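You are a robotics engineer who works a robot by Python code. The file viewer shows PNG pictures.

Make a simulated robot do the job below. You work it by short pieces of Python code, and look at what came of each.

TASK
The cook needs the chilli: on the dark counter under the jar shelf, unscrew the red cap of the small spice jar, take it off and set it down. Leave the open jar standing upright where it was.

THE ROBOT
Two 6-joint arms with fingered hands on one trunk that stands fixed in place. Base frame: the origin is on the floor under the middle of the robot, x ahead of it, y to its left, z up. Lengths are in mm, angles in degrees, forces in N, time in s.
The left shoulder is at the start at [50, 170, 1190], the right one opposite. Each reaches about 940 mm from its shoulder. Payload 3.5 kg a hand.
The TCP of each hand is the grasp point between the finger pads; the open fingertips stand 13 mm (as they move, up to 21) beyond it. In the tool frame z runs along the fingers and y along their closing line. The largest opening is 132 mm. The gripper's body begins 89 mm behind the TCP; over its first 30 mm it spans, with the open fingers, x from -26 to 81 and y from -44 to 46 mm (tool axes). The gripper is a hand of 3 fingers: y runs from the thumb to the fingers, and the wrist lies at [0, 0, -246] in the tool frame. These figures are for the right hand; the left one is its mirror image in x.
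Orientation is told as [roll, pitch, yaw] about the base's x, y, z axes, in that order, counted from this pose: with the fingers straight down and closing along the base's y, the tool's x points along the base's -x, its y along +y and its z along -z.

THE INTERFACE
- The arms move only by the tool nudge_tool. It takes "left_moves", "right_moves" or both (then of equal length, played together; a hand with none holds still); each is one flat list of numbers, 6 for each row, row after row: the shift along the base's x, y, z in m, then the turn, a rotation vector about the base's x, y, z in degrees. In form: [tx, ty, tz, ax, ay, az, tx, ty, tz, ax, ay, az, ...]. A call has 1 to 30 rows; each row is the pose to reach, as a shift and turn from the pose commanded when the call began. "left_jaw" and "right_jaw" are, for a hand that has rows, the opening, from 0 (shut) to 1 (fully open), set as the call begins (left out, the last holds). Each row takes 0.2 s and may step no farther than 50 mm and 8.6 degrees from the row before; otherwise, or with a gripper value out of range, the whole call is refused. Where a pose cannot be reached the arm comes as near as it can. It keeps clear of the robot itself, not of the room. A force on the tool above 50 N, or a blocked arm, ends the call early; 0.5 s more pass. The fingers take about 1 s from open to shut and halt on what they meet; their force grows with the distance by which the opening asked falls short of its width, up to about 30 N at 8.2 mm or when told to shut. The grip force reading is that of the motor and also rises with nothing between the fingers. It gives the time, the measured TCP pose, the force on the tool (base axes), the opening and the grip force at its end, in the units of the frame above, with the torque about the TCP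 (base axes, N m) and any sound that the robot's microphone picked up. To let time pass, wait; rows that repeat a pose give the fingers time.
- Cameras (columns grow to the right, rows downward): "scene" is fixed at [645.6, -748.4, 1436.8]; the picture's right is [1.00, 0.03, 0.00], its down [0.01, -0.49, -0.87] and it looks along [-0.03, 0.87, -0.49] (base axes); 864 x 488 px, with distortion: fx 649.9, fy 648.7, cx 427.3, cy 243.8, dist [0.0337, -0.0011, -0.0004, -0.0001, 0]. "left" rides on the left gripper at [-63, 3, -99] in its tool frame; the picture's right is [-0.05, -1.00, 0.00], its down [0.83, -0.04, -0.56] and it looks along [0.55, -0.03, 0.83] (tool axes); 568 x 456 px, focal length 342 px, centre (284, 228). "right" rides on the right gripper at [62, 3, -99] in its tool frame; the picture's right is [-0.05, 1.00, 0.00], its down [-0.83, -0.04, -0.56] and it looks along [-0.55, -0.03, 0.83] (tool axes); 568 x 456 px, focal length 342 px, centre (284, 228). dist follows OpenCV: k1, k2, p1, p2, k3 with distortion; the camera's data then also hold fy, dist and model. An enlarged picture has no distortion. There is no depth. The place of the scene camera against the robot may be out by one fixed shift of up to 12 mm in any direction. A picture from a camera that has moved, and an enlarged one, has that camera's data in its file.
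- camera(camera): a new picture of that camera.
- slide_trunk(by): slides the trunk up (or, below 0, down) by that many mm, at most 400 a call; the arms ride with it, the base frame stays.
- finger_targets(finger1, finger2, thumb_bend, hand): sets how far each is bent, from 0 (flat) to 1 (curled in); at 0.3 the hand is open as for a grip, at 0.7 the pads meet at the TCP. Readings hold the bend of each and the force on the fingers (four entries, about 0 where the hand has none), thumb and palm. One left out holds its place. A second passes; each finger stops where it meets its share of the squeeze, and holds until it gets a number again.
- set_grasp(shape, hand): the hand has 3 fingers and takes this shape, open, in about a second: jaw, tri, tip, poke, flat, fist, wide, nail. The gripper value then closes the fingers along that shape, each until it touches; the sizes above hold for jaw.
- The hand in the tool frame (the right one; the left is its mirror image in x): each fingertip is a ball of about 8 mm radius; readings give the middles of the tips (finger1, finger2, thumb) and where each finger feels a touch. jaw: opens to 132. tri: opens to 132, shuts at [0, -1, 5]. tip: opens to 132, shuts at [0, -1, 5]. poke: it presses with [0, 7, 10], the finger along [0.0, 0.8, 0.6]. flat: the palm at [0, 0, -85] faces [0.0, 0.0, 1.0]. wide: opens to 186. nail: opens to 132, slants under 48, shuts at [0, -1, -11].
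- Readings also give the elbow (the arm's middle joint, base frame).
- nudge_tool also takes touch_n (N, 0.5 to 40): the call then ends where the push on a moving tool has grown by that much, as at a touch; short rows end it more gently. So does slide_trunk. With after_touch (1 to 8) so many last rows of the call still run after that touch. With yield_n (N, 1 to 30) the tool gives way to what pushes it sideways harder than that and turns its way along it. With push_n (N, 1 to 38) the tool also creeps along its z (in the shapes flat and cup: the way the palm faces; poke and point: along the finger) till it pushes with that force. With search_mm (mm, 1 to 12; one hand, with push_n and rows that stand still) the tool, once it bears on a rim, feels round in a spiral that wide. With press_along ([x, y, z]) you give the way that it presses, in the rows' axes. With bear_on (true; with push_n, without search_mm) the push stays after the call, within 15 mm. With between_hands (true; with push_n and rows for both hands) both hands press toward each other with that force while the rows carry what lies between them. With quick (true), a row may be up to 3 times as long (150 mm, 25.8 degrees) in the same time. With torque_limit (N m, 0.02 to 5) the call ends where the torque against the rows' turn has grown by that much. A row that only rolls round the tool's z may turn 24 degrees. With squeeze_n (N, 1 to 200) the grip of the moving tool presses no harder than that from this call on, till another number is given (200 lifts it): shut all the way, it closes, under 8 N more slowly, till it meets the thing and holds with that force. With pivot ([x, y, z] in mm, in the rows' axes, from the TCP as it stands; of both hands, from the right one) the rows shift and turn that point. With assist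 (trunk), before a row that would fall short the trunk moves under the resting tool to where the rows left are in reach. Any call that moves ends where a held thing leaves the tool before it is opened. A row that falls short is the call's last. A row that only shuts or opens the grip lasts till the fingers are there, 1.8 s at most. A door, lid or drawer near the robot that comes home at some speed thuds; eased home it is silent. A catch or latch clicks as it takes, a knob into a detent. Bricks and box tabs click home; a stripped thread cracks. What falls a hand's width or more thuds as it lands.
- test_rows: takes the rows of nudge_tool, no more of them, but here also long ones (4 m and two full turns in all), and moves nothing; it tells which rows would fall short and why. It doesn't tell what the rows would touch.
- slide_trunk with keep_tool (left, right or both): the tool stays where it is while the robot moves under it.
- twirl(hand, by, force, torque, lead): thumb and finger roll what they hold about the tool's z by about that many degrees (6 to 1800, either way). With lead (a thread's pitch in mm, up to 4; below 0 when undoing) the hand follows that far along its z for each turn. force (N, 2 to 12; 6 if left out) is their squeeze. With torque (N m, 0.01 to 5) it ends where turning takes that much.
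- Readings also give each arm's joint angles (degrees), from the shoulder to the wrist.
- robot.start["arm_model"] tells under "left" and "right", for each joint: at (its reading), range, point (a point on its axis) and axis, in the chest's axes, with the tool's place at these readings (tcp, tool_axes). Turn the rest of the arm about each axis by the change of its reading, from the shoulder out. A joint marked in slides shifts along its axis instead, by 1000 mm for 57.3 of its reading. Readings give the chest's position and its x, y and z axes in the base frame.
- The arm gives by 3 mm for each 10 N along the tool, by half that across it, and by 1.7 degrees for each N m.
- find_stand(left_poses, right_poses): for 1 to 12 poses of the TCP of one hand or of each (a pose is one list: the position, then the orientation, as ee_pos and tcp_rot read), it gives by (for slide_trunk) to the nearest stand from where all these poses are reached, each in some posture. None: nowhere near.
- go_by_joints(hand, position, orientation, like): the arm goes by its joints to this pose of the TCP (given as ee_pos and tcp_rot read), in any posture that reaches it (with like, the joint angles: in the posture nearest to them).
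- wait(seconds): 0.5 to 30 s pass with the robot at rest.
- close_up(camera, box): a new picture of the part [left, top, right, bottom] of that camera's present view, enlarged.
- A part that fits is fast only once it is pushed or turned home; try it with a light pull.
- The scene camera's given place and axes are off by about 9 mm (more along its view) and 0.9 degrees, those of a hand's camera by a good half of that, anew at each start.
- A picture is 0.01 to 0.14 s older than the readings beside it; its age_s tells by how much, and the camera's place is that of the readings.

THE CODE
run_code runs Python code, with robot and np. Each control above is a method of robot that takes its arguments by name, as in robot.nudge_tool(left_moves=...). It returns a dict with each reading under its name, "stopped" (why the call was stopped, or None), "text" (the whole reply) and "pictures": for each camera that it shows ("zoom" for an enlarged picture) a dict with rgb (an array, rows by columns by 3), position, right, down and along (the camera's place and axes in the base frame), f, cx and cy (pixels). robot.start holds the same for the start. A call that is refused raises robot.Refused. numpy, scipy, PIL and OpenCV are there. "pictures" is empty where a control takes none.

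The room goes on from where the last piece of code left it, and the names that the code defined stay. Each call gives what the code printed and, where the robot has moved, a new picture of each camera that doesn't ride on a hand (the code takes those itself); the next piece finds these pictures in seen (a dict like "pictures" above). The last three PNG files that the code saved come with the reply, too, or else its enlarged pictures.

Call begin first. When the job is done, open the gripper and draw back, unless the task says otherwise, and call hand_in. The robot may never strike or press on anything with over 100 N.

Request:
begin()

```text
The code runs in /workdir/runs/start0.
clock: 0.0
left_ee_pos: [631.6, 107.7, 1131.2]
left_tcp_rot: [0.0, 0.1, 0.0]
left_contact_force: [-0.4, 0.6, -1.0]
left_moment: [-0.04, 0.03, 0.0]
left_opening: 132.1
left_grasp_force: 0.1
left_shape: jaw
left_bend: [0.3, 0.3, 0.3]
left_finger forces: [0.1, 0.0, 0.1, 0.0, 0.0, 0.0]
left_fingertips: [[-11.6, 73.8, 5.1], [12.2, 74.3, 5.6], [-0.1, -75.9, 4.5]]
left_joint angles: [-6.0, 107.9, 0.0, 11.1, 0.0, -107.9, 96.0]
left_elbow: [531.8, 118.9, 1350.0]
right_ee_pos: [549.9, -380.6, 1186.7]
right_tcp_rot: [0.0, 0.1, 0.1]
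right_contact_force: [-0.1, 0.4, 0.9]
right_moment: [0.04, 0.0, -0.04]
right_opening: 132.1
right_grasp_force: 0.1
right_shape: jaw
right_bend: [0.3, 0.3, 0.3]
right_finger forces: [0.0, 0.0, 0.1, 0.1, 0.1, 0.0]
right_fingertips: [[12.1, 73.6, 4.6], [-12.3, 74.5, 4.7], [0.1, -74.6, 4.2]]
right_joint angles: [22.9, 114.1, 0.0, 10.0, 0.0, -114.1, -112.9]
right_elbow: [466.3, -344.2, 1392.3]
trunk travel left (down, up): [-675.0, 35.0]
chest position: [0.7, 0.1, 1189.5]
chest axes: [[1.0, 0.0, -0.0002], [0.0, 1.0, 0.0003], [0.0002, -0.0003, 1.0]]
at 0 s; pictures: scene
```

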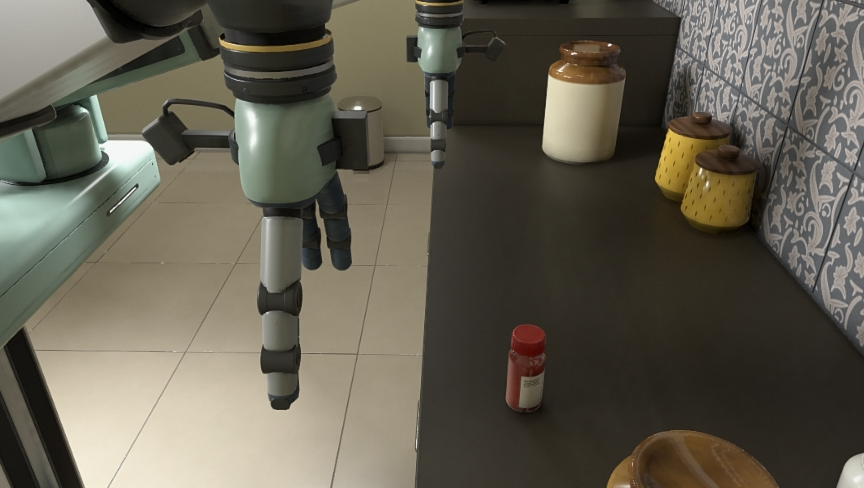

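```python
from PIL import Image
import json
print({k:v for k,v in robot.start.items() if k not in ('pictures','text')})
def save(p,name):
    Image.fromarray(np.asarray(p['rgb']).astype('uint8')).save(name)
P={}
for c in ['left','right']:
    r=robot.camera(camera=c)
    p=r['pictures'][c]; P[c]=p
    save(p,c+'.png')
    print(c,{k:v for k,v in p.items() if k!='rgb'})
r=robot.close_up(camera='scene',box=[460,300,600,430])
p=r['pictures']['zoom']; save(p,'zoom.png'); P['z0']=p
print({k:v for k,v in p.items() if k!='rgb'}, p['rgb'].shape)
print({k:v for k,v in robot.start['pictures']['scene'].items() if k!='rgb'})
```

```text
{'stopped': None, 'clock': 0.0, 'left_ee_pos': [631.6, 107.7, 1131.2], 'left_tcp_rot': [0.0, 0.1, 0.0], 'left_contact_force': [-0.4, 0.6, -1.0], 'left_moment': [-0.04, 0.03, 0.0], 'left_opening': 132.1, 'left_grasp_force': 0.1, 'left_shape': 'jaw', 'left_bend': [0.3, 0.3, 0.3], 'left_finger forces': [0.1, 0.0, 0.1, 0.0, 0.0, 0.0], 'left_fingertips': [[-11.6, 73.8, 5.1], [12.2, 74.3, 5.6], [-0.1, -75.9, 4.5]], 'left_joint angles': [-6.0, 107.9, 0.0, 11.1, 0.0, -107.9, 96.0], 'left_elbow': [531.8, 118.9, 1350.0], 'right_ee_pos': [549.9, -380.6, 1186.7], 'right_tcp_rot': [0.0, 0.1, 0.1], 'right_contact_force': [-0.1, 0.4, 0.9], 'right_moment': [0.04, 0.0, -0.04], 'right_opening': 132.1, 'right_grasp_force': 0.1, 'right_shape': 'jaw', 'right_bend': [0.3, 0.3, 0.3], 'right_finger forces': [0.0, 0.0, 0.1, 0.1, 0.1, 0.0], 'right_fingertips': [[12.1, 73.6, 4.6], [-12.3, 74.5, 4.7], [0.1, -74.6, 4.2]], 'right_joint angles': [22.9, 114.1, 0.0, 10.0, 0.0, -114.1, -112.9], 'right_elbow': [466.3, -344.2, 1392.3], 'trunk travel left (down, up)': [-675.0, 35.0], 'chest position': [0.7, 0.1, 1189.5], 'chest axes': [[1.0, 0.0, -0.0002], [0.0, 1.0, 0.0003], [0.0002,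 -0.0003, 1.0]], 'arm_model': {'left': {'at': [-6.04, 107.85, 0.0, 11.11, 0.0, -107.85, 96.04], 'range': [[-107.0, 107.0], [38.0, 138.0], [0.0, 0.0], [0.0, 16.0], [-164.0, 164.0], [-115.0, 115.0], [-172.0, 172.0]], 'point': [[49.8, 170.3, -129.3], [49.7, 170.4, 0.7], [333.7, 140.3, 92.7], [536.2, 118.9, 158.3], [536.2, 118.9, 158.3], [630.8, 108.9, 189.0], [630.9, 108.9, 124.0]], 'axis': [[-0.0002, 0.0003, 1.0], [-0.1053, -0.9944, 0.0003], [0.0, 0.0, 0.0], [0.9465, -0.1001, 0.3068], [-0.9465, 0.1001, -0.3068], [-0.1053, -0.9944, 0.0002], [-0.0002, 0.0003, 1.0]], 'slides': [False, False, False, True, False, False, False], 'tcp': [630.9, 108.8, -57.3], 'tool_axes': [[-1.0, 0.0, -0.0002], [0.0, 1.0, -0.0003], [0.0002, -0.0003, -1.0]]}, 'right': {'at': [22.87, 114.12, 0.0, 10.04, -0.01, -114.12, -112.87], 'range': [[-107.0, 107.0], [38.0, 138.0], [0.0, 0.0], [0.0, 16.0], [-164.0, 164.0], [-115.0, 115.0], [-172.0, 172.0]], 'point': [[49.8, -169.7, -129.2], [49.7, -169.6, 0.8], [302.0, -276.0, 123.5], [466.1, -345.2, 203.3], [466.1, -345.2, 203.3], [550.2, -380.7, 244.2], [550.2, -380.7, 179.2]], 'axis': [[0.0002, -0.0003, -1.0], [-0.3887, -0.9214, 0.0002], [0.0, 0.0, 0.0], [0.8408, -0.3546, 0.409], [0.8408, -0.3546, 0.409], [-0.3887, -0.9214, 0.0003], [0.0002, -0.0004, -1.0]], 'slides': [False, False, False, True, False, False, False], 'tcp': [550.3, -380.8, -2.2], 'tool_axes': [[-1.0, 0.0001, -0.0002], [0.0001, 1.0, -0.0004], [0.0002, -0.0004, -1.0]]}}}
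left {'position': array([ 693.4,  111.7, 1230.4]), 'right': array([ 5.160e-02, -9.986e-01, -3.000e-04]), 'down': array([-0.8315, -0.0431,  0.5539]), 'along': array([-0.5532, -0.0284, -0.8326]), 'f': 341.7, 'cx': 284.0, 'cy': 228.0, 'age_s': 0.033}
right {'position': array([ 487.9, -378. , 1286.3]), 'right': array([0.0515, 0.9986, 0.    ]), 'down': array([ 0.8309, -0.0429,  0.5549]), 'along': array([ 0.5541, -0.0285, -0.832 ]), 'f': 341.7, 'cx': 284.0, 'cy': 228.0, 'age_s': 0.033}
{'position': array([ 645.6, -748.4, 1436.8]), 'right': array([0.9996, 0.0293, 0.    ]), 'down': array([ 0.0142, -0.4855, -0.8741]), 'along': array([-0.0256,  0.8738, -0.4857]), 'f': 2433.8, 'cx': 48.2, 'cy': -210.4, 'age_s': 0.095} (486, 864, 3)
{'position': array([ 645.6, -748.4, 1436.8]), 'right': array([0.9996, 0.0293, 0.    ]), 'down': array([ 0.0142, -0.4855, -0.8741]), 'along': array([-0.0256,  0.8738, -0.4857]), 'f': 649.9, 'cx': 427.3, 'cy': 243.8, 'fy': 648.7, 'dist': array([ 0.0337, -0.0011, -0.0004, -0.0001,  0.    ]), 'model': 'radial', 'age_s': 0.095}
at 0 s; pictures: left.png, right.png, zoom.png
```

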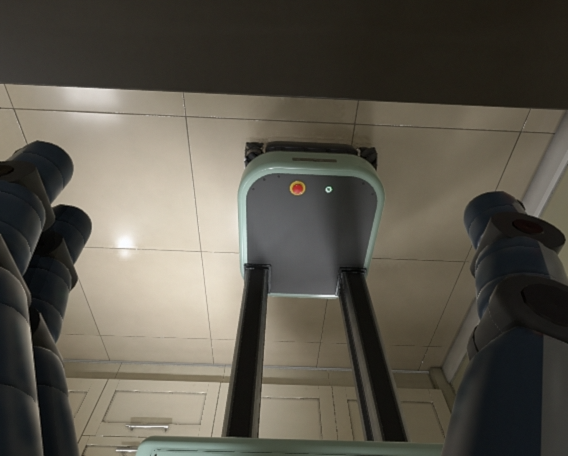

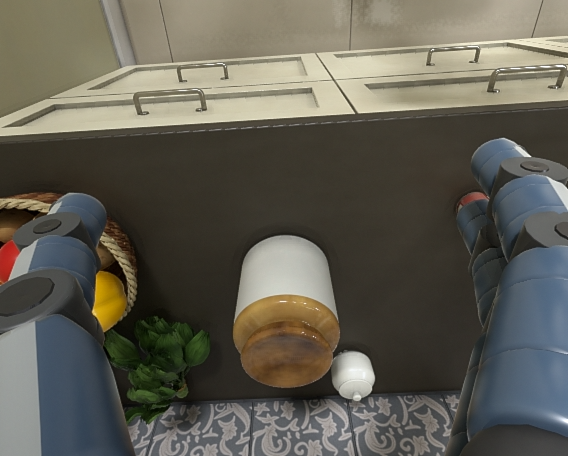

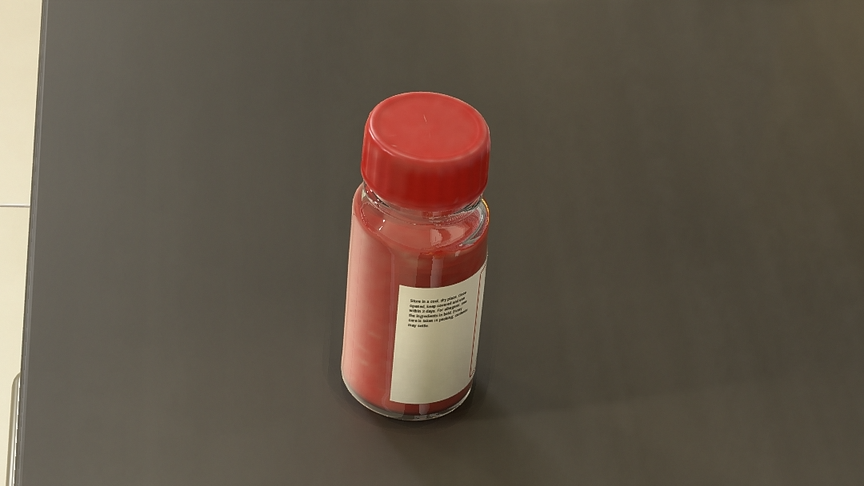

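```python
import cv2
from scipy.spatial.transform import Rotation as Rot
def ray(p,u,v):
    if 'dist' in p and p.get('dist') is not None:
        K=np.array([[p['f'],0,p['cx']],[0,p.get('fy',p['f']),p['cy']],[0,0,1]])
        x,y=cv2.undistortPoints(np.array([[[u,v]]],float),K,np.array(p['dist'],float))[0,0]
    else:
        x=(u-p['cx'])/p['f']; y=(v-p['cy'])/p['f']
    d=np.array(p['along'])+x*np.array(p['right'])+y*np.array(p['down'])
    return np.array(p['position'],float),d/np.linalg.norm(d)
def tri(rays):
    A=np.zeros((3,3));b=np.zeros(3)
    for o,d in rays:
        M=np.eye(3)-np.outer(d,d);A+=M;b+=M@o
    x=np.linalg.solve(A,b)
    return x,[round(float(np.linalg.norm(np.cross(x-o,d))),1) for o,d in rays]
def onz(p,u,v,z):
    o,d=ray(p,u,v); return o+d*(z-o[2])/d[2]
def proj(p,X):
    d=np.array(X,float)-p['position']
    z=d@p['along']; return np.array([p['cx']+p['f']*(d@p['right'])/z,p['cy']+p['f']*(d@p['down'])/z])
S=robot.start['pictures']['scene']
print(tri([ray(S,524,400),ray(P['right'],472,205)]))
print(tri([ray(S,700,470),ray(P['right'],287,360)]))
for z in [850,880,900,920]:
    print(z,onz(S,524,400,z),onz(S,422,400,z),onz(S,432,170,z),onz(P['right'],284,122,z),onz(P['left'],284,96,z),onz(S,800,290,z),onz(P['right'],284,398,z))
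r=robot.close_up(camera='right',box=[420,150,540,270]); save(r['pictures']['zoom'],'zoom.png')
```

```text
(array([ 748.87583313, -118.53176473,  858.93617142]), [2.2, 2.2])
(array([ 841.29310155, -390.94750378, 1040.57989998]), [3.4, 3.4])
850 [ 752.0368429  -106.07199666  850.        ] [ 620.0321716  -110.13519119  850.        ] [615.23868741 663.04896723 850.        ] [ 616.6619055  -384.60088611  850.        ] [609.07875747 107.4290948  850.        ] [1227.24092433  169.36711737  850.        ] [1247.19092758 -417.11753459  850.        ]
880 [ 746.59528651 -138.91085164  880.        ] [ 621.3393203  -142.76631639  880.        ] [616.79090175 590.88899958 880.        ] [ 607.80823334 -384.147009    880.        ] [615.72869773 107.76591698 880.        ] [1197.50468076  122.4465081   880.        ] [1194.98206252 -414.42781183  880.        ]
900 [ 742.96758225 -160.80342162  900.        ] [ 622.21075276 -164.52039985  900.        ] [617.82571132 542.78235448 900.        ] [ 601.90578523 -383.84442426  900.        ] [620.16199124 107.99046509 900.        ] [1177.68051837   91.16610191  900.        ] [1160.17615248 -412.63466333  900.        ]
920 [ 739.339878   -182.69599161  920.        ] [ 623.08218522 -186.27448331  920.        ] [618.86052088 494.67570938 920.        ] [ 596.00333712 -383.54183952  920.        ] [624.59528475 108.21501321 920.        ] [1157.85635599   59.88569573  920.        ] [1125.37024243 -410.84151483  920.        ]
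at 0 s; pictures: zoom.png
```

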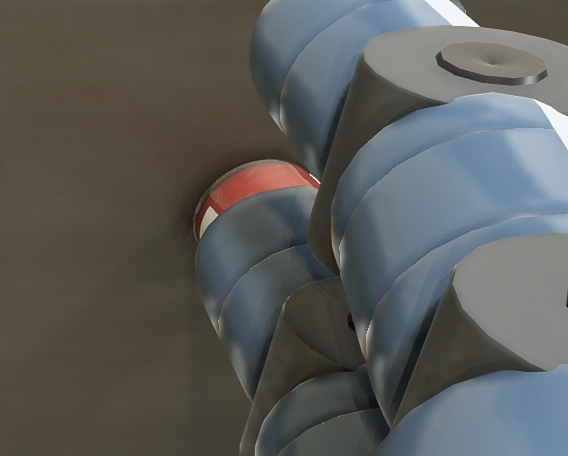

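```python
R0=np.diag([-1.,1.,-1.])
def Rof(rpy): return Rot.from_euler('xyz',rpy,degrees=True).as_matrix()@R0
def rpyof(R): return Rot.from_matrix(R@R0.T).as_euler('xyz',degrees=True)
last=dict(robot.start)
cmd={h:[np.array(last[h+'_ee_pos'],float),Rof(last[h+'_tcp_rot'])] for h in ['left','right']}
def show(r,hs=('left','right')):
    print('t',r.get('clock'),'stopped',r.get('stopped'))
    for h in hs:
        print(h,'pos',r[h+'_ee_pos'],'rot',r[h+'_tcp_rot'],'F',r[h+'_contact_force'],'M',r[h+'_moment'],'open',r[h+'_opening'],'grip',r[h+'_grasp_force'],'ff',r[h+'_finger forces'],'J',r[h+'_joint angles'])
    print('chest',r.get('chest position'))
def rows_to(h,pos,R,step=40,astep=7,n=None):
    p0=np.array(last[h+'_ee_pos'],float);Ra=Rof(last[h+'_tcp_rot'])
    d=np.array(pos,float)-p0; rv=Rot.from_matrix(R@Ra.T).as_rotvec(degrees=True)
    if n is None: n=max(1,int(np.ceil(max(np.linalg.norm(d)/step,np.linalg.norm(rv)/astep))))
    out=[]
    for i in range(1,n+1): out+=list(d*i/n/1000)+list(rv*i/n)
    return [float(x) for x in out]
def move(h,pos,R=None,step=40,astep=7,jaw=None,quiet=False,**kw):
    global last
    if R is None: R=Rof(last[h+'_tcp_rot'])
    a={h+'_moves':rows_to(h,pos,R,step,astep)}
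    if jaw is not None: a[h+'_jaw']=jaw
    r=robot.nudge_tool(**a,**kw); last=r
    if not quiet: show(r,(h,))
    return r
def cam(c,name=None):
    p=robot.camera(camera=c)['pictures'][c]
    if name: save(p,name)
    return p
def zoom(c,box,name=None):
    p=robot.close_up(camera=c,box=[int(b) for b in box])['pictures']['zoom']
    if name: save(p,name)
    return p
R=Rof([0,-45,0])
print(robot.test_rows(right_moves=rows_to('right',[600,-250,1230],R))['text'])
r=move('right',[600,-250,1230],R)
print(r['text'])
P['r1']=cam('right','right.png')
```

```text
every row is in reach
right fingertips at the last pose, as now bent (base frame): [[596.0, -177.0, 1218.0], [613.0, -177.0, 1235.0], [603.0, -326.0, 1227.0]]
t 1.9 stopped None
right pos [602.0, -251.5, 1228.8] rot [0.5, -45.0, -0.6] F [0.2, -0.6, 0.1] M [-0.02, -0.01, 0.02] open 132.1 grip 0.1 ff [0.1, 0.0, 0.1, 0.0, 0.0, 0.1] J [12.1, 119.0, 0.0, 1.3, 8.8, -74.8, -100.5]
chest [0.5, 0.3, 1189.5]
clock: 1.9
left_ee_pos: [631.7, 107.5, 1131.4]
left_tcp_rot: [0.0, 0.1, 0.0]
left_contact_force: [0.2, 0.1, -0.2]
left_moment: [0.02, 0.0, 0.04]
left_opening: 132.1
left_grasp_force: 0.1
left_shape: jaw
left_bend: [0.3, 0.3, 0.3]
left_finger forces: [0.0, 0.0, 0.0, 0.1, 0.0, 0.0]
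left_fingertips: [[-11.6, 73.8, 5.1], [12.2, 74.3, 5.6], [-0.1, -75.9, 4.5]]
left_joint angles: [-6.1, 107.9, 0.0, 11.1, 0.0, -107.9, 96.1]
left_elbow: [537.1, 118.3, 1348.9]
right_ee_pos: [602.0, -251.5, 1228.8]
right_tcp_rot: [0.5, -45.0, -0.6]
right_contact_force: [0.2, -0.6, 0.1]
right_moment: [-0.02, -0.01, 0.02]
right_opening: 132.1
right_grasp_force: 0.1
right_shape: jaw
right_bend: [0.3, 0.3, 0.3]
right_finger forces: [0.1, 0.0, 0.1, 0.0, 0.0, 0.1]
right_fingertips: [[12.1, 73.6, 4.6], [-12.3, 74.5, 4.7], [0.1, -74.6, 4.2]]
right_joint angles: [12.1, 119.0, 0.0, 1.3, 8.8, -74.8, -100.5]
right_elbow: [340.4, -233.2, 1357.6]
right joints allow a turn about the tool's z of: [270.0, -70.0]
trunk travel left (down, up): [-675.0, 35.0]
chest position: [0.5, 0.3, 1189.5]
chest axes: [[1.0, 0.0, -0.0001], [0.0, 1.0, 0.0001], [0.0001, -0.0001, 1.0]]
at 2 s; pictures: scene, right.png
```

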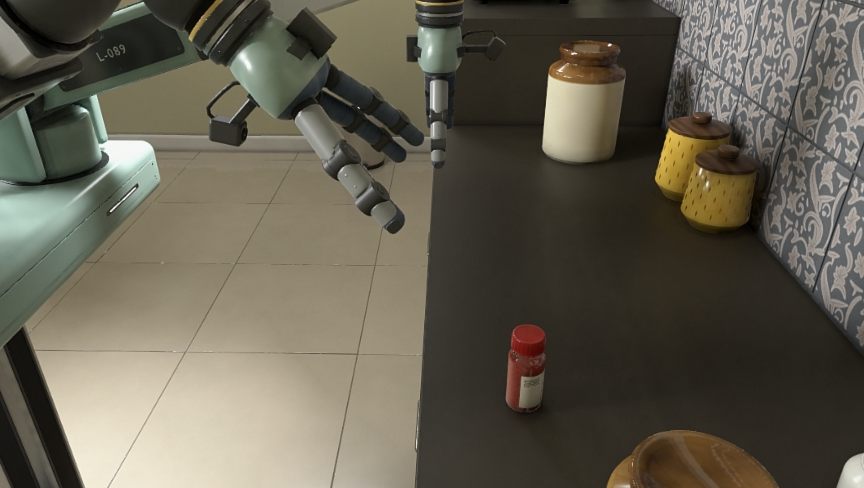

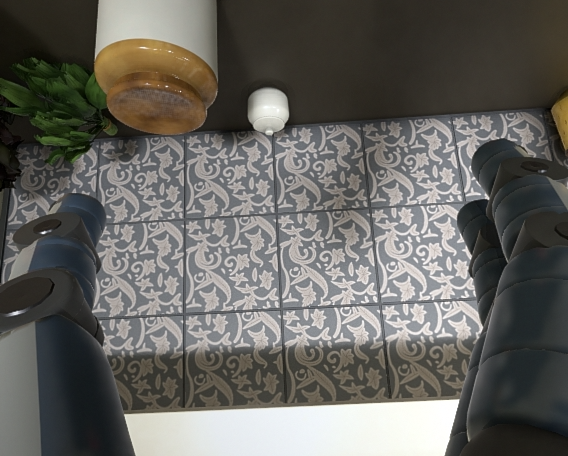

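```python
print(onz(P['r1'],284,128,860))
o,d=ray(P['r1'],284,404); print(o+d*(1225-o[0])/d[0])
R=Rof([0,0,0])
print(robot.test_rows(right_moves=rows_to('right',[640,-130,1070],R))['text'])
r=move('right',[640,-130,1070],R)
P['r2']=cam('right','right.png')
uv=proj(P['r2'],[750,-118,915]);print(uv)
P['r2z']=zoom('right',[uv[0]-90,uv[1]-72,uv[0]+90,uv[1]+72],'zoom.png')
```

```text
[1245.89865745 -262.559341    860.        ]
[1225.         -287.87035732 1466.83858743]
every row is in reach
right fingertips at the last pose, as now bent (base frame): [[626.0, -55.0, 1066.0], [650.0, -55.0, 1066.0], [639.0, -204.0, 1068.0]]
t 3.9 stopped None
right pos [638.3, -128.6, 1068.9] rot [-0.2, -0.1, 0.2] F [-0.7, 0.0, 0.0] M [0.01, 0.01, -0.02] open 132.1 grip 0.0 ff [0.1, 0.1, 0.0, 0.0, 0.0, 0.1] J [-4.2, 102.1, 0.0, 10.5, -0.3, -102.0, -86.1]
chest [0.6, 0.5, 1189.5]
[301.84969394 232.48043198]
at 4 s; pictures: scene, right.png, zoom.png
```

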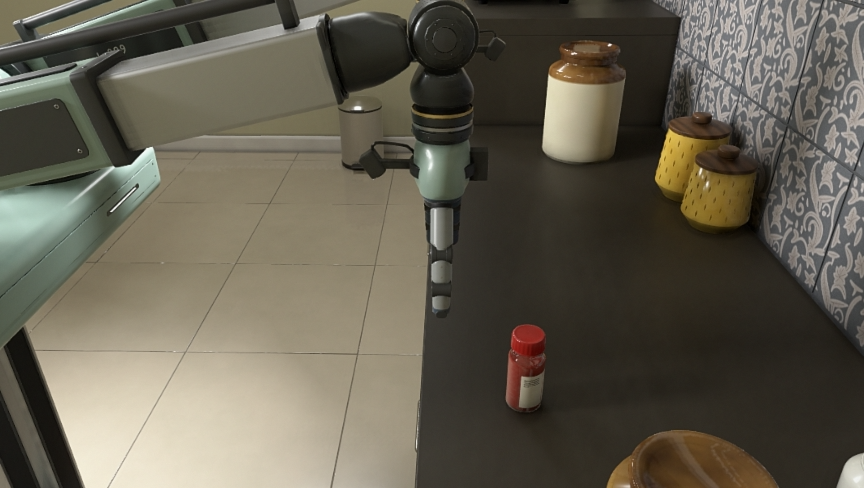

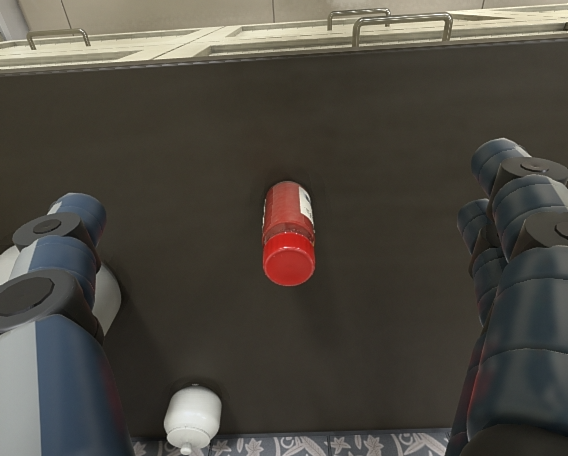

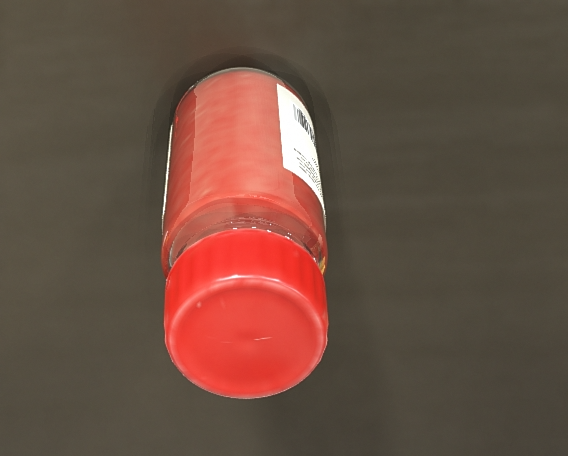

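```python
c,e=tri([ray(P['r2z'],247,338),ray(P['z0'],426,126)]);print(c,e)
def lookat(c,X,half,name=None):
    p=cam(c); uv=proj(p,X); a=p['rgb'].shape[0]/p['rgb'].shape[1]
    return zoom(c,[uv[0]-half,uv[1]-half*a,uv[0]+half,uv[1]+half*a],name)
r=move('right',[600,-130,1000],Rof([0,-15,0]))
P['r3z']=lookat('right',[750,-128,915],110,'z1.png')
r=move('right',[720,-130,1050],Rof([0,0,0]))
P['r4z']=lookat('right',[750,-128,930],90,'z2.png')
```

```text
[ 744.60525812 -128.69889216  971.60896636] [2.2, 2.2]
t 5.1 stopped None
right pos [601.5, -131.3, 999.2] rot [0.1, -14.9, 0.2] F [-1.0, -0.1, 0.0] M [-0.01, -0.01, 0.0] open 132.1 grip 0.0 ff [0.0, 0.0, 0.1, 0.0, 0.1, 0.0] J [-4.5, 95.7, 0.0, 4.0, -1.0, -80.8, -85.6]
chest [0.7, 0.5, 1189.5]
t 6.4 stopped None
right pos [720.9, -131.6, 1051.0] rot [-0.3, -0.2, 0.2] F [0.8, 0.4, -0.8] M [-0.03, -0.01, 0.0] open 132.1 grip 0.0 ff [0.1, 0.0, 0.0, 0.1, 0.0, 0.0] J [-3.4, 99.3, 0.0, 14.9, -0.3, -99.1, -86.8]
chest [0.8, 0.5, 1189.5]
at 6 s; pictures: scene, z1.png, z2.png
```

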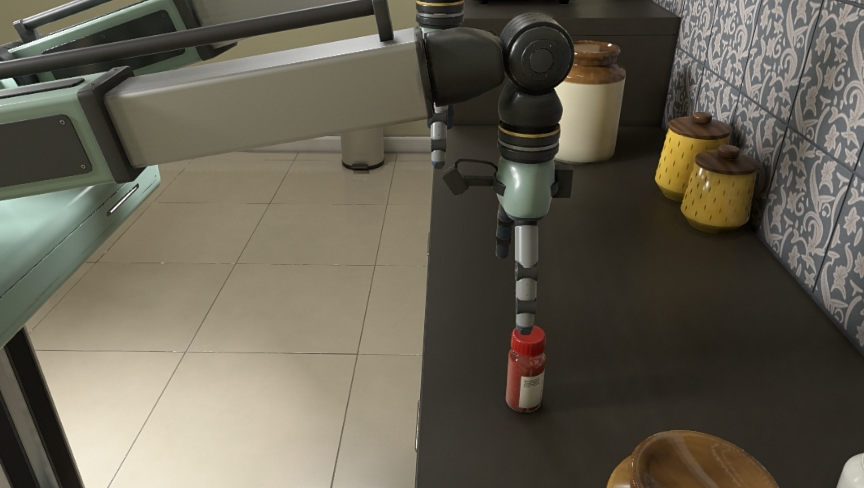

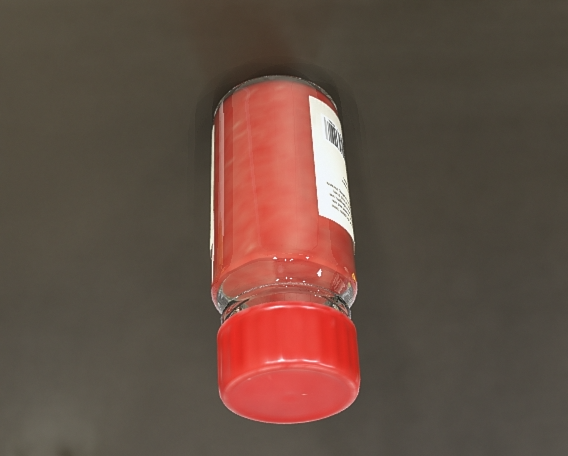

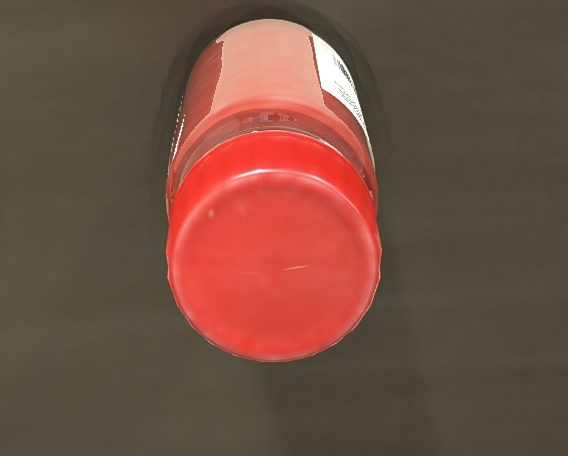

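```python
c,e=tri([ray(P['r2z'],247,338),ray(P['r3z'],289,393),ray(P['r4z'],274,267)]);print(c,e)
for k,a,b in [('r2z',(165,330),(328,330)),('r3z',(218,385),(360,385)),('r4z',(167,262),(382,262))]:
    print(k,np.linalg.norm(onz(P[k],*a,c[2]-3)-onz(P[k],*b,c[2]-3)))
def overlay(p,circles,name):
    im=np.ascontiguousarray(np.asarray(p['rgb']).astype('uint8')).copy()
    for (x,y,z,rad) in circles:
        pts=np.array([proj(p,[x+rad*np.cos(t),y+rad*np.sin(t),z]) for t in np.linspace(0,2*np.pi,60)])
        for q in pts: cv2.circle(im,(int(round(q[0])),int(round(q[1]))),1,(0,255,255),-1)
    Image.fromarray(im).save(name)
# heights along the near side
def zon(p,u,v,cx,cy,rad):
    o,d=ray(p,u,v); a=d[0]**2+d[1]**2; b=2*((o[0]-cx)*d[0]+(o[1]-cy)*d[1]); cc=(o[0]-cx)**2+(o[1]-cy)**2-rad**2
    t=(-b-np.sqrt(b*b-4*a*cc))/(2*a); return o+t*d
print('cap bottom',zon(P['r3z'],287,305,c[0],c[1],20.5),'shoulder',zon(P['r3z'],284,258,c[0],c[1],22.5),'base',zon(P['r3z'],277,76,c[0],c[1],22))
circ=[(c[0],c[1],c[2]-2,20.5),(c[0],c[1],c[2]-20,20.5),(c[0],c[1],c[2]-35,22.5),(c[0],c[1],868,22.5)]
overlay(P['r3z'],circ,'z1.png');overlay(P['r4z'],circ,'z2.png');overlay(P['z0'],circ,'zoom.png')
```

```text
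[ 737.52318564 -129.34095822  976.83888136] [0.1, 0.7, 0.8]
r2z 38.205088368142256
r3z 38.512603130983564
r4z 38.481311596354246
cap bottom [ 717.06033087 -128.107437    962.06442432] shoulder [ 715.04375592 -128.37906463  948.88300133] base [ 715.55009275 -128.25321334  879.43628499]
at 6 s; pictures: z1.png, z2.png, zoom.png
```

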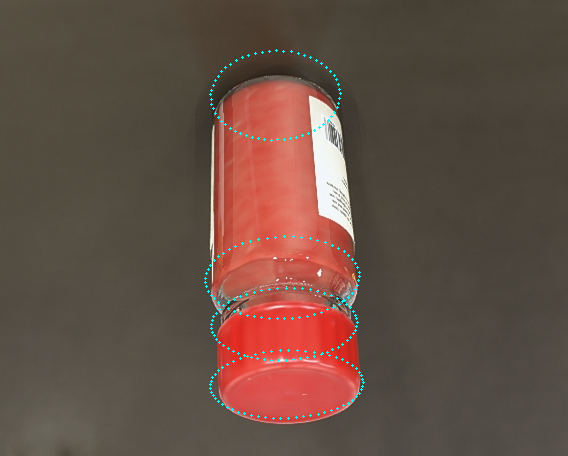

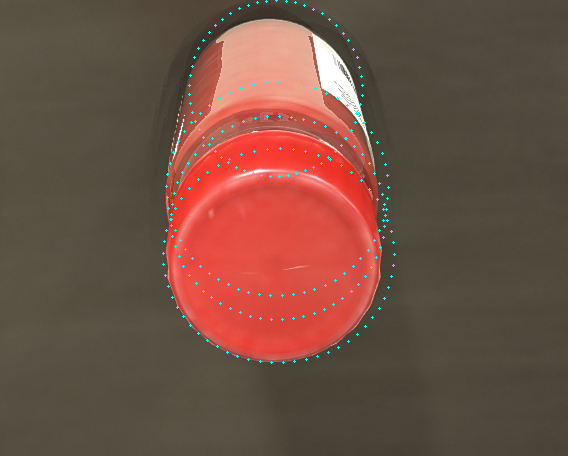

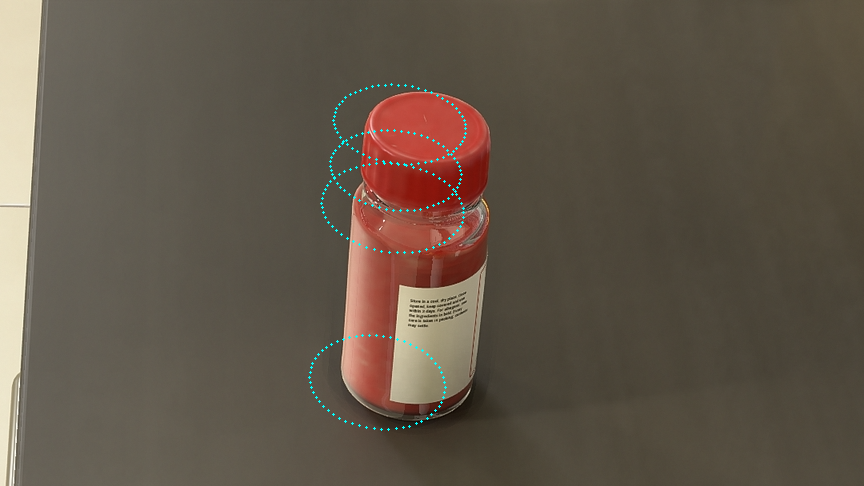

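```python
r=move('right',[730,-130,1040],Rof([0,0,-90]))
P['r5z']=lookat('right',[738,-129,950],90,'z1.png')
r=move('right',[730,-130,1040],Rof([0,0,-179]))
P['r6z']=lookat('right',[738,-129,950],90,'z2.png')
```

```text
t 10.2 stopped None
right pos [728.6, -128.6, 1042.5] rot [0.2, 0.2, -90.4] F [0.1, -0.5, -0.6] M [-0.01, 0.02, 0.01] open 132.1 grip 0.0 ff [0.0, 0.1, 0.1, 0.0, 0.0, 0.1] J [-3.5, 98.4, 0.0, 15.2, 0.1, -98.1, 3.9]
chest [0.9, 0.5, 1189.5]
t 13.2 stopped None
right pos [729.6, -128.9, 1040.2] rot [0.0, 0.0, -179.1] F [-0.7, 0.3, -0.1] M [0.0, 0.0, 0.03] open 132.1 grip 0.0 ff [0.1, 0.0, 0.0, 0.0, 0.0, 0.0] J [-3.5, 98.1, 0.0, 15.3, 0.0, -98.1, 92.5]
chest [0.9, 0.5, 1189.5]
at 13 s; pictures: scene, z1.png, z2.png
```

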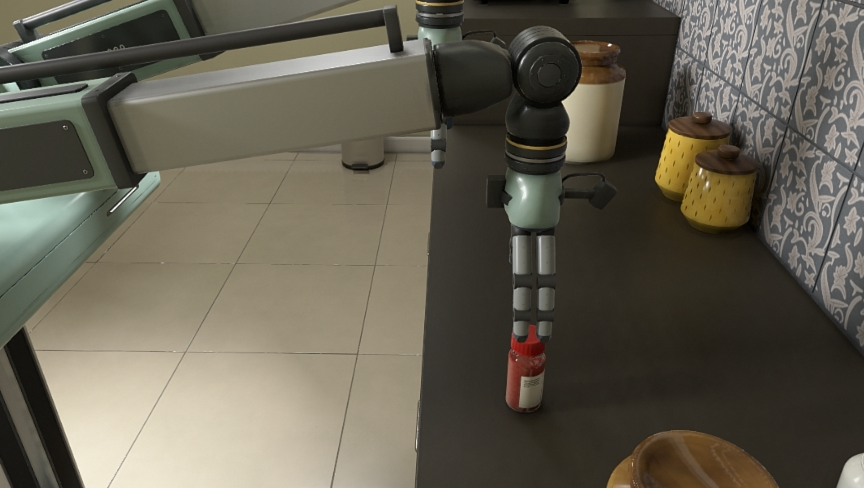

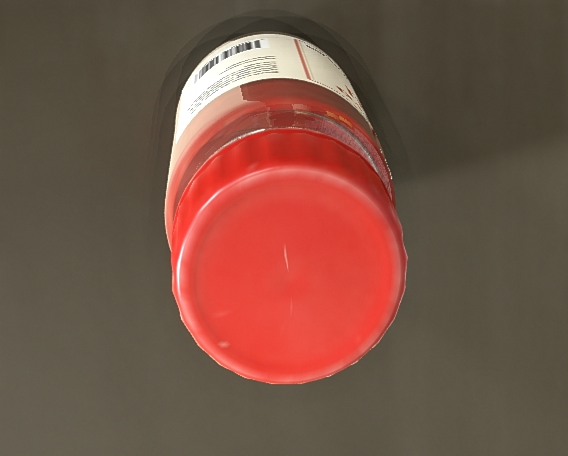

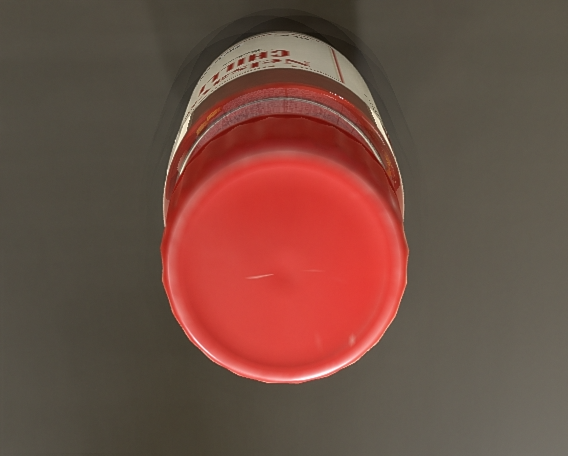

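```python
from scipy.optimize import least_squares
obs=[('r2z',247,339),('r3z',290,394),('r4z',274,268),('r5z',289,279),('r6z',284,272)]
def camR(p): return np.array([p['right'],p['down'],p['along']]).T
def corr(p,q):
    Rc=camR(p); R2=Rc@Rot.from_rotvec(q[3:6],degrees=True).as_matrix()
    o=dict(p); o['position']=p['position']+Rc@q[:3]; o['right'],o['down'],o['along']=R2.T; return o
def res(x):
    out=[]
    for k,u,v in obs:
        p=corr(P[k],x[3:]); o,d=ray(p,u,v); out+=list(np.cross(x[:3]-o,d)/0.5)
    return np.r_[out,x[3:6]/3,x[6:9]/0.35]
s=least_squares(res,np.r_[c,np.zeros(6)]);print(s.x.round(2),s.fun.round(1))
print(np.sqrt(np.diag(np.linalg.inv(s.jac.T@s.jac))).round(2))
C=s.x[:3].copy(); qR=s.x[3:].copy()
for k,a,b in [('r2z',(165,330),(328,330)),('r3z',(218,385),(360,385)),('r4z',(167,262),(382,262))]:
    p=corr(P[k],qR);print(k,np.linalg.norm(onz(p,*a,C[2]-3)-onz(p,*b,C[2]-3)))
p=corr(P['r3z'],qR)
print('cap bottom',zon(p,287,305,C[0],C[1],19.2),'shoulder',zon(p,284,258,C[0],C[1],21),'base',zon(p,277,76,C[0],C[1],20))
circ=[(C[0],C[1],C[2]-2,19.2),(C[0],C[1],C[2]-17,19.2),(C[0],C[1],C[2]-30,21),(C[0],C[1],C[2]-99,21)]
overlay(p,circ,'z1.png');overlay(corr(P['r6z'],qR),circ,'z2.png')
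```

```text
[ 7.3830e+02 -1.2923e+02  9.7783e+02  6.7000e-01  1.0000e+00  3.3000e-01
 -1.0000e-02 -1.1000e-01  4.1000e-01] [-0.1  0.  -0.1  0.4 -0.   0.9 -0.8 -0.4 -0.3  0.4  0.4 -0.1 -0.4 -0.1
  0.1  0.2  0.3  0.1 -0.  -0.3  1.2]
[0.33 0.31 2.57 1.03 1.62 2.51 0.32 0.29 0.26]
r2z 38.07772271737889
r3z 38.40385386586122
r4z 38.33562592838579
cap bottom [ 719.12825357 -128.27275657  962.0349935 ] shoulder [ 717.31762534 -128.48239019  948.64118196] base [ 718.33733341 -128.08288386  878.26259768]
at 13 s; pictures: z1.png, z2.png
```

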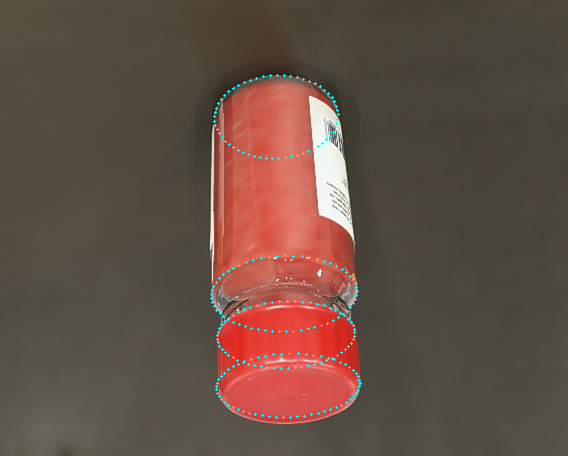

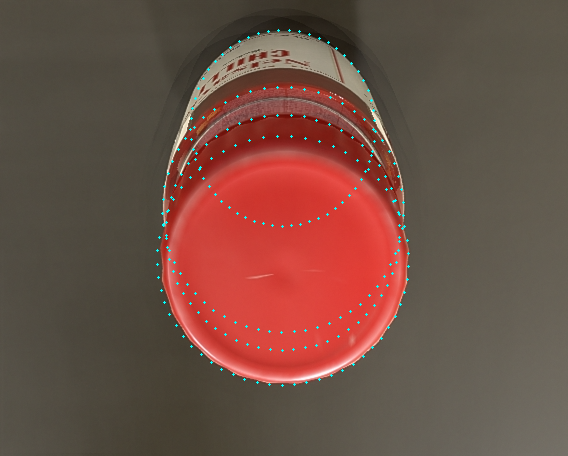

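```python
r=move('right',[722,-135,1085],Rof([0,0,-179]))
save(zoom('scene',[440,80,660,340]),'zoom.png')
for yaw in [-30,-45,-60]:
    RL=Rof([0,-78,yaw]); G=np.array([C[0],C[1],917.])
    pre=G-RL[:,2]*110+np.array([0,0,40])
    print(yaw,pre)
    print(robot.test_rows(left_moves=rows_to('left',pre,RL))['text'])
    print(robot.find_stand(left_poses=[list(map(float,G))+[0,-78,yaw]],right_poses=[[738.3,-129.2,972,0,0,-179]])['text'])
```

```text
t 14.1 stopped None
right pos [724.0, -134.4, 1085.2] rot [0.0, 0.0, -178.9] F [0.0, 0.0, -0.5] M [0.0, -0.02, -0.01] open 132.1 grip 0.1 ff [0.1, 0.0, 0.0, 0.0, 0.1, 0.1] J [-3.0, 102.0, 0.0, 15.4, 0.0, -101.9, 91.9]
chest [0.9, 0.5, 1189.5]
-30 [645.12308269 -75.43627628 979.87028599]
left hand would fall short: row 9, 10, 11, 12 (row 9: joint 3 at its end (1 is at the shoulder); short by 15.0 mm and 5.0 degrees; another posture of the arm reaches the last pose; with assist the robot looks for a place from which the rows are in reach)
left fingertips at the last pose, as now bent (base frame): [[688.0, -14.0, 991.0], [684.0, -12.0, 968.0], [610.0, -142.0, 980.0]]
by: None
-45 [662.22212832 -53.15236616 979.87028599]
every row is in reach
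left fingertips at the last pose, as now bent (base frame): [[719.0, -5.0, 991.0], [716.0, -2.0, 968.0], [611.0, -108.0, 980.0]]
by: None
-60 [684.50603845 -36.05332052 979.87028599]
every row is in reach
left fingertips at the last pose, as now bent (base frame): [[752.0, -5.0, 991.0], [749.0, -1.0, 968.0], [621.0, -76.0, 980.0]]
by: None
at 14 s; pictures: scene, zoom.png
```

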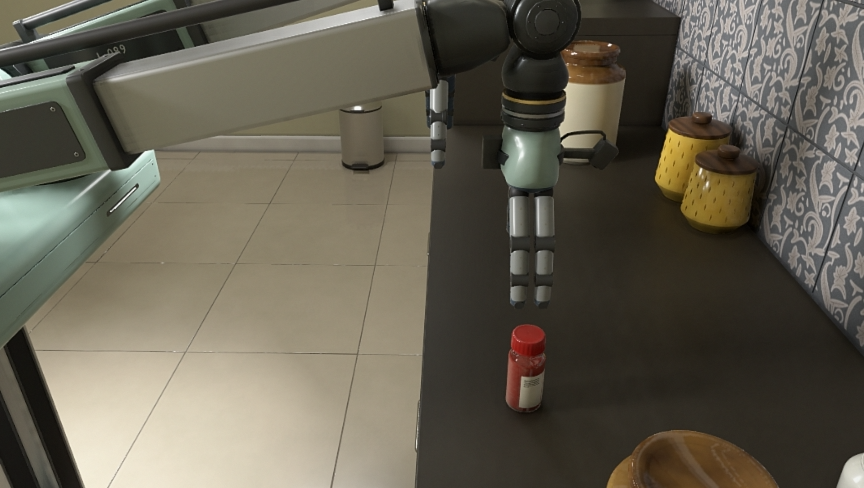

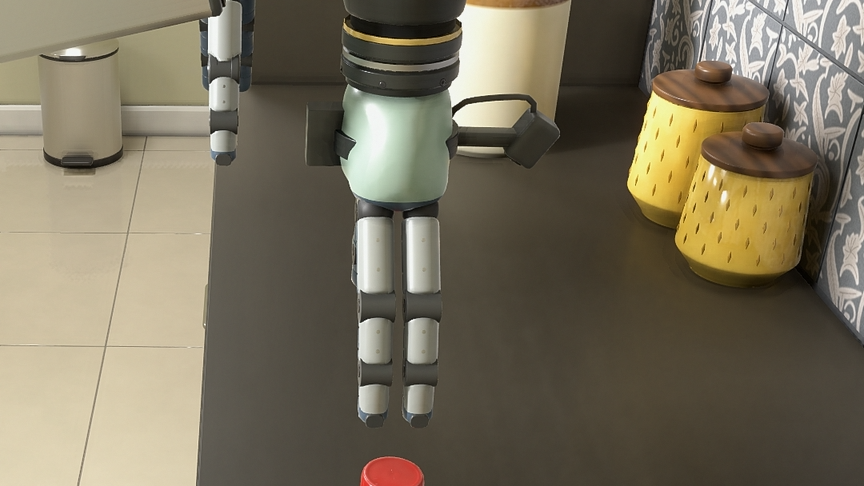

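```python
for yaw in [-45,-60,-75]:
    print(yaw,robot.find_stand(left_poses=[list(map(float,G))+[0,-78,yaw]])['text'])
for yaw in [0,-90,-179]:
    print(yaw,robot.find_stand(right_poses=[[738.3,-129.2,972,0,0,yaw]])['text'])
print(robot.test_rows(right_moves=rows_to('right',[738.3,-129.2,972],Rof([0,0,-179])))['text'])
for yaw in [-45,-60]:
    print(robot.test_rows(left_moves=rows_to('left',G,Rof([0,-78,yaw])))['text'])
```

```text
-45 by: -100.0
-60 by: -200.0
-75 by: -200.0
0 by: None
-90 by: None
-179 by: None
every row is in reach
right fingertips at the last pose, as now bent (base frame): [[749.0, -204.0, 966.0], [725.0, -204.0, 967.0], [735.0, -55.0, 967.0]]
every row is in reach
left fingertips at the last pose, as now bent (base frame): [[795.0, -81.0, 928.0], [792.0, -78.0, 905.0], [687.0, -184.0, 917.0]]
every row is in reach
left fingertips at the last pose, as now bent (base frame): [[805.0, -98.0, 928.0], [803.0, -94.0, 905.0], [675.0, -169.0, 917.0]]
at 14 s; pictures: scene
```

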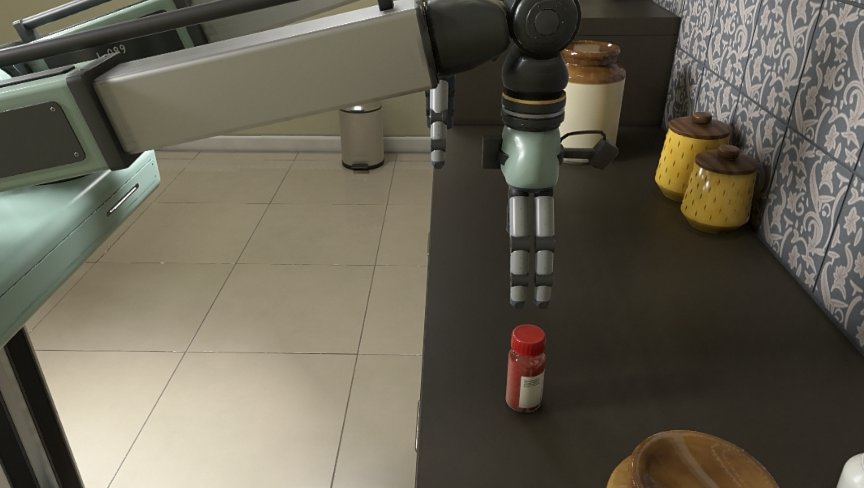

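```python
RL=Rof([0,-78,-50])
pre=G-RL[:,2]*110+np.array([0,0,40])
print(robot.test_rows(left_moves=rows_to('left',pre,RL,30,5))['text'])
r=move('left',pre,RL,30,5,jaw=0.7)
r=robot.nudge_tool(right_moves=[0]*6*3,right_jaw=0.45);last=r;show(r)
print(r['left_fingertips'],r['right_fingertips'],r['right_bend'])
P['l1']=cam('left','left.png')
P['r7']=cam('right','right.png')
```

```text
every row is in reach
left fingertips at the last pose, as now bent (base frame): [[730.0, -4.0, 991.0], [727.0, 0.0, 968.0], [613.0, -97.0, 980.0]]
t 19.4 stopped None
left pos [668.9, -47.1, 979.8] rot [0.9, -78.1, -50.6] F [0.5, -0.3, -0.7] M [-0.03, 0.0, -0.02] open 90.1 grip 0.1 ff [0.0, 0.0, 0.1, 0.0, 0.0, 0.0] J [-4.0, 71.1, 0.0, 4.0, 92.4, -44.6, -15.3]
chest [0.7, 0.4, 1189.5]
t 21.5 stopped None
left pos [668.9, -47.1, 979.8] rot [0.9, -78.1, -50.6] F [0.0, -0.1, 0.4] M [0.0, -0.01, 0.03] open 90.1 grip 0.1 ff [0.1, 0.0, 0.0, 0.0, 0.0, 0.0] J [-4.0, 71.1, 0.0, 4.0, 92.4, -44.6, -15.3]
right pos [723.3, -135.6, 1087.5] rot [0.0, 0.0, -178.9] F [-0.3, 0.5, 0.8] M [-0.01, 0.0, 0.04] open 59.0 grip 0.0 ff [0.0, 0.0, 0.0, 0.1, 0.0, 0.1] J [-3.0, 102.0, 0.0, 15.4, 0.0, -102.0, 91.9]
chest [0.8, 0.5, 1189.5]
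[[-12.0, 53.8, 5.0], [11.9, 54.1, 4.7], [-0.2, -55.1, 4.0]] [[11.7, 36.5, 5.7], [-12.1, 37.1, 4.6], [0.3, -37.8, 3.8]] [0.52, 0.52, 0.52]
at 22 s; pictures: scene, left.png, right.png
```

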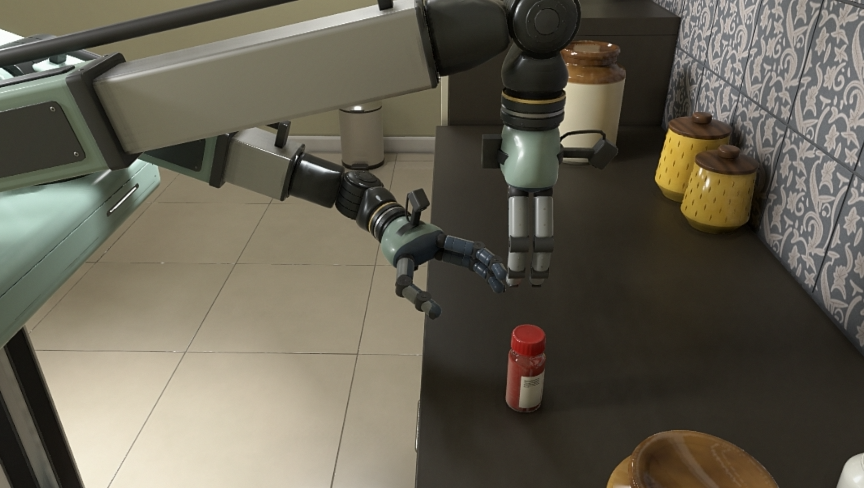

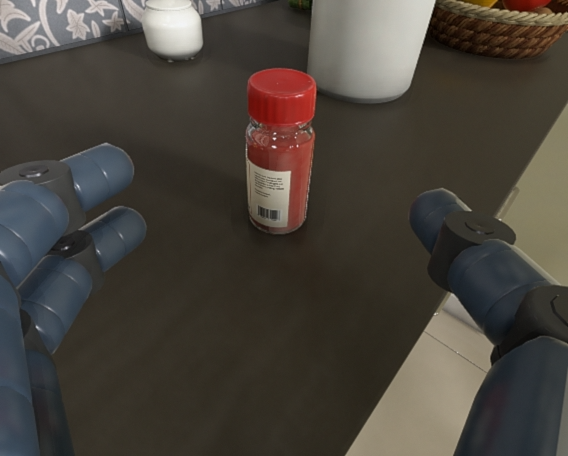

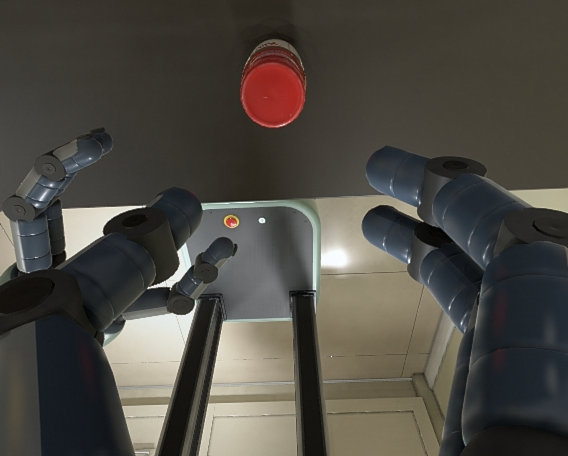

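```python
r=move('right',[722,-135,1085],Rof([0,0,-90]),astep=20,jaw=0.3)
print(r['right_fingertips'],r['right_bend'])
P['zs']=zoom('scene',[380,150,640,330],'zoom.png')
p=P['zs'];print(proj(p,r['right_ee_pos']),proj(p,r['left_ee_pos']),p['f']/((np.array(r['right_ee_pos'])-p['position'])@p['along']))
P['l1z']=lookat('left',[738,-129,930],110,'z1.png')
overlay(P['l1z'],circ,'z1.png')
```

```text
t 23.1 stopped None
right pos [720.8, -133.8, 1081.8] rot [0.0, -0.1, -89.6] F [-0.6, 1.0, 0.0] M [-0.03, 0.0, -0.01] open 38.0 grip 0.1 ff [0.1, 0.1, 0.0, 0.1, 0.1, 0.0] J [-3.0, 101.7, 0.0, 15.2, -0.1, -101.7, 2.6]
chest [0.7, 0.5, 1189.5]
[[11.8, 26.8, 5.9], [-12.1, 27.3, 5.6], [-0.4, -28.6, 3.5]] [0.58, 0.58, 0.58]
[440.70313752 285.49209082] [301.88866938 378.14077193] 2.4791676283375943
at 23 s; pictures: scene, zoom.png, z1.png
```

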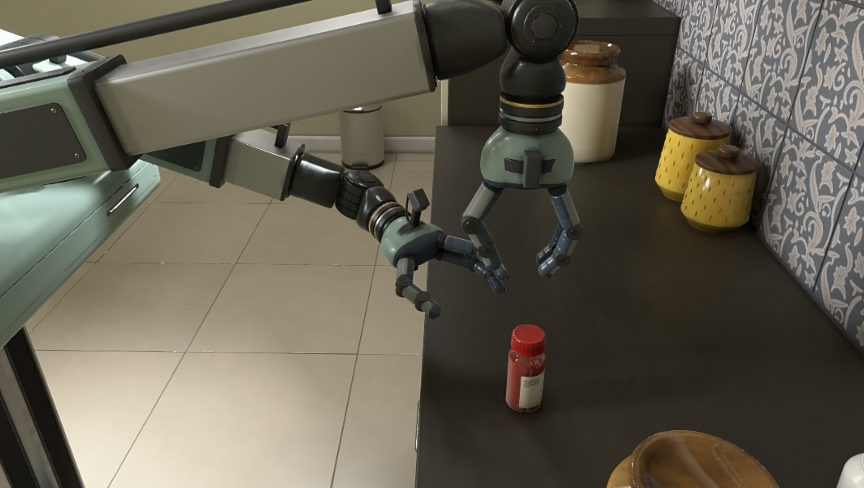

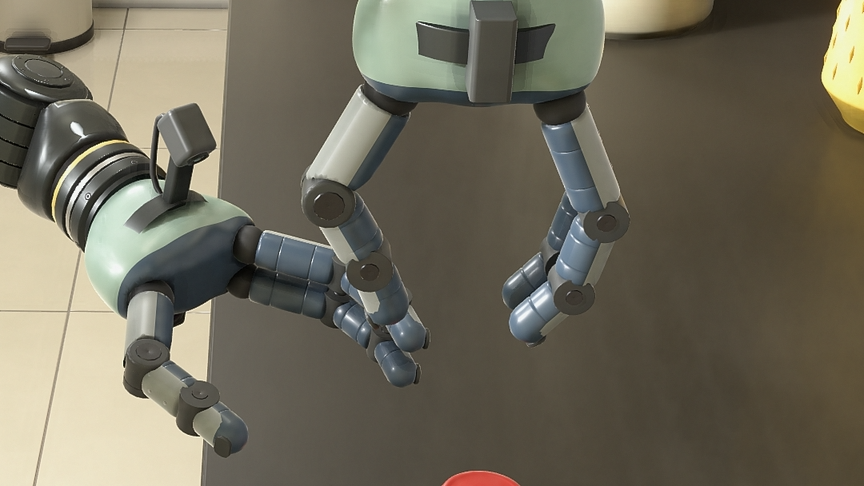

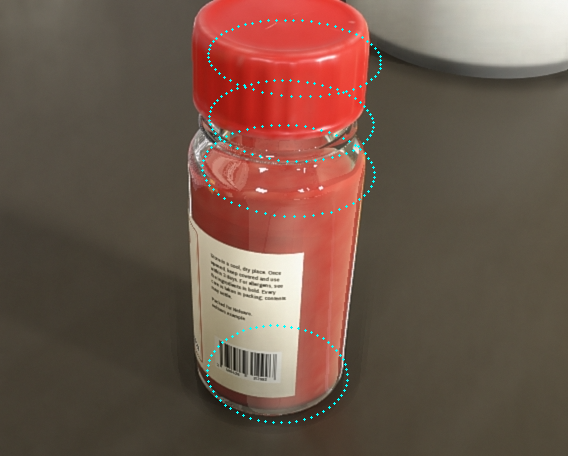

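```python
r=move('right',[C[0],C[1],1015],Rof([0,0,-140]),step=20,astep=15,jaw=0.0)
r=move('right',[C[0],C[1],1003],Rof([0,0,-140]),step=6)
print(r['right_fingertips'])
rows=[]
for i in range(1,21): rows+=[0,0,-0.001*i,0,0,0]
r=robot.nudge_tool(right_moves=rows,touch_n=2.0);last=r;show(r,('right',));print(r['right_fingertips'])
print(r['text'][:300])
save(zoom('scene',[450,270,610,420]),'zoom.png')
save(cam('left'),'left.png')
```

```text
Traceback (most recent call last):
  File "code13", line 2, in <module>
    r=move('right',[C[0],C[1],1015],Rof([0,0,-140]),step=20,astep=15,jaw=0.0)
  File "code3", line 24, in move
    r=robot.nudge_tool(**a,**kw); last=r
Refused: row 1 steps farther than a row can; nothing moved
at 23 s; pictures: scene
```

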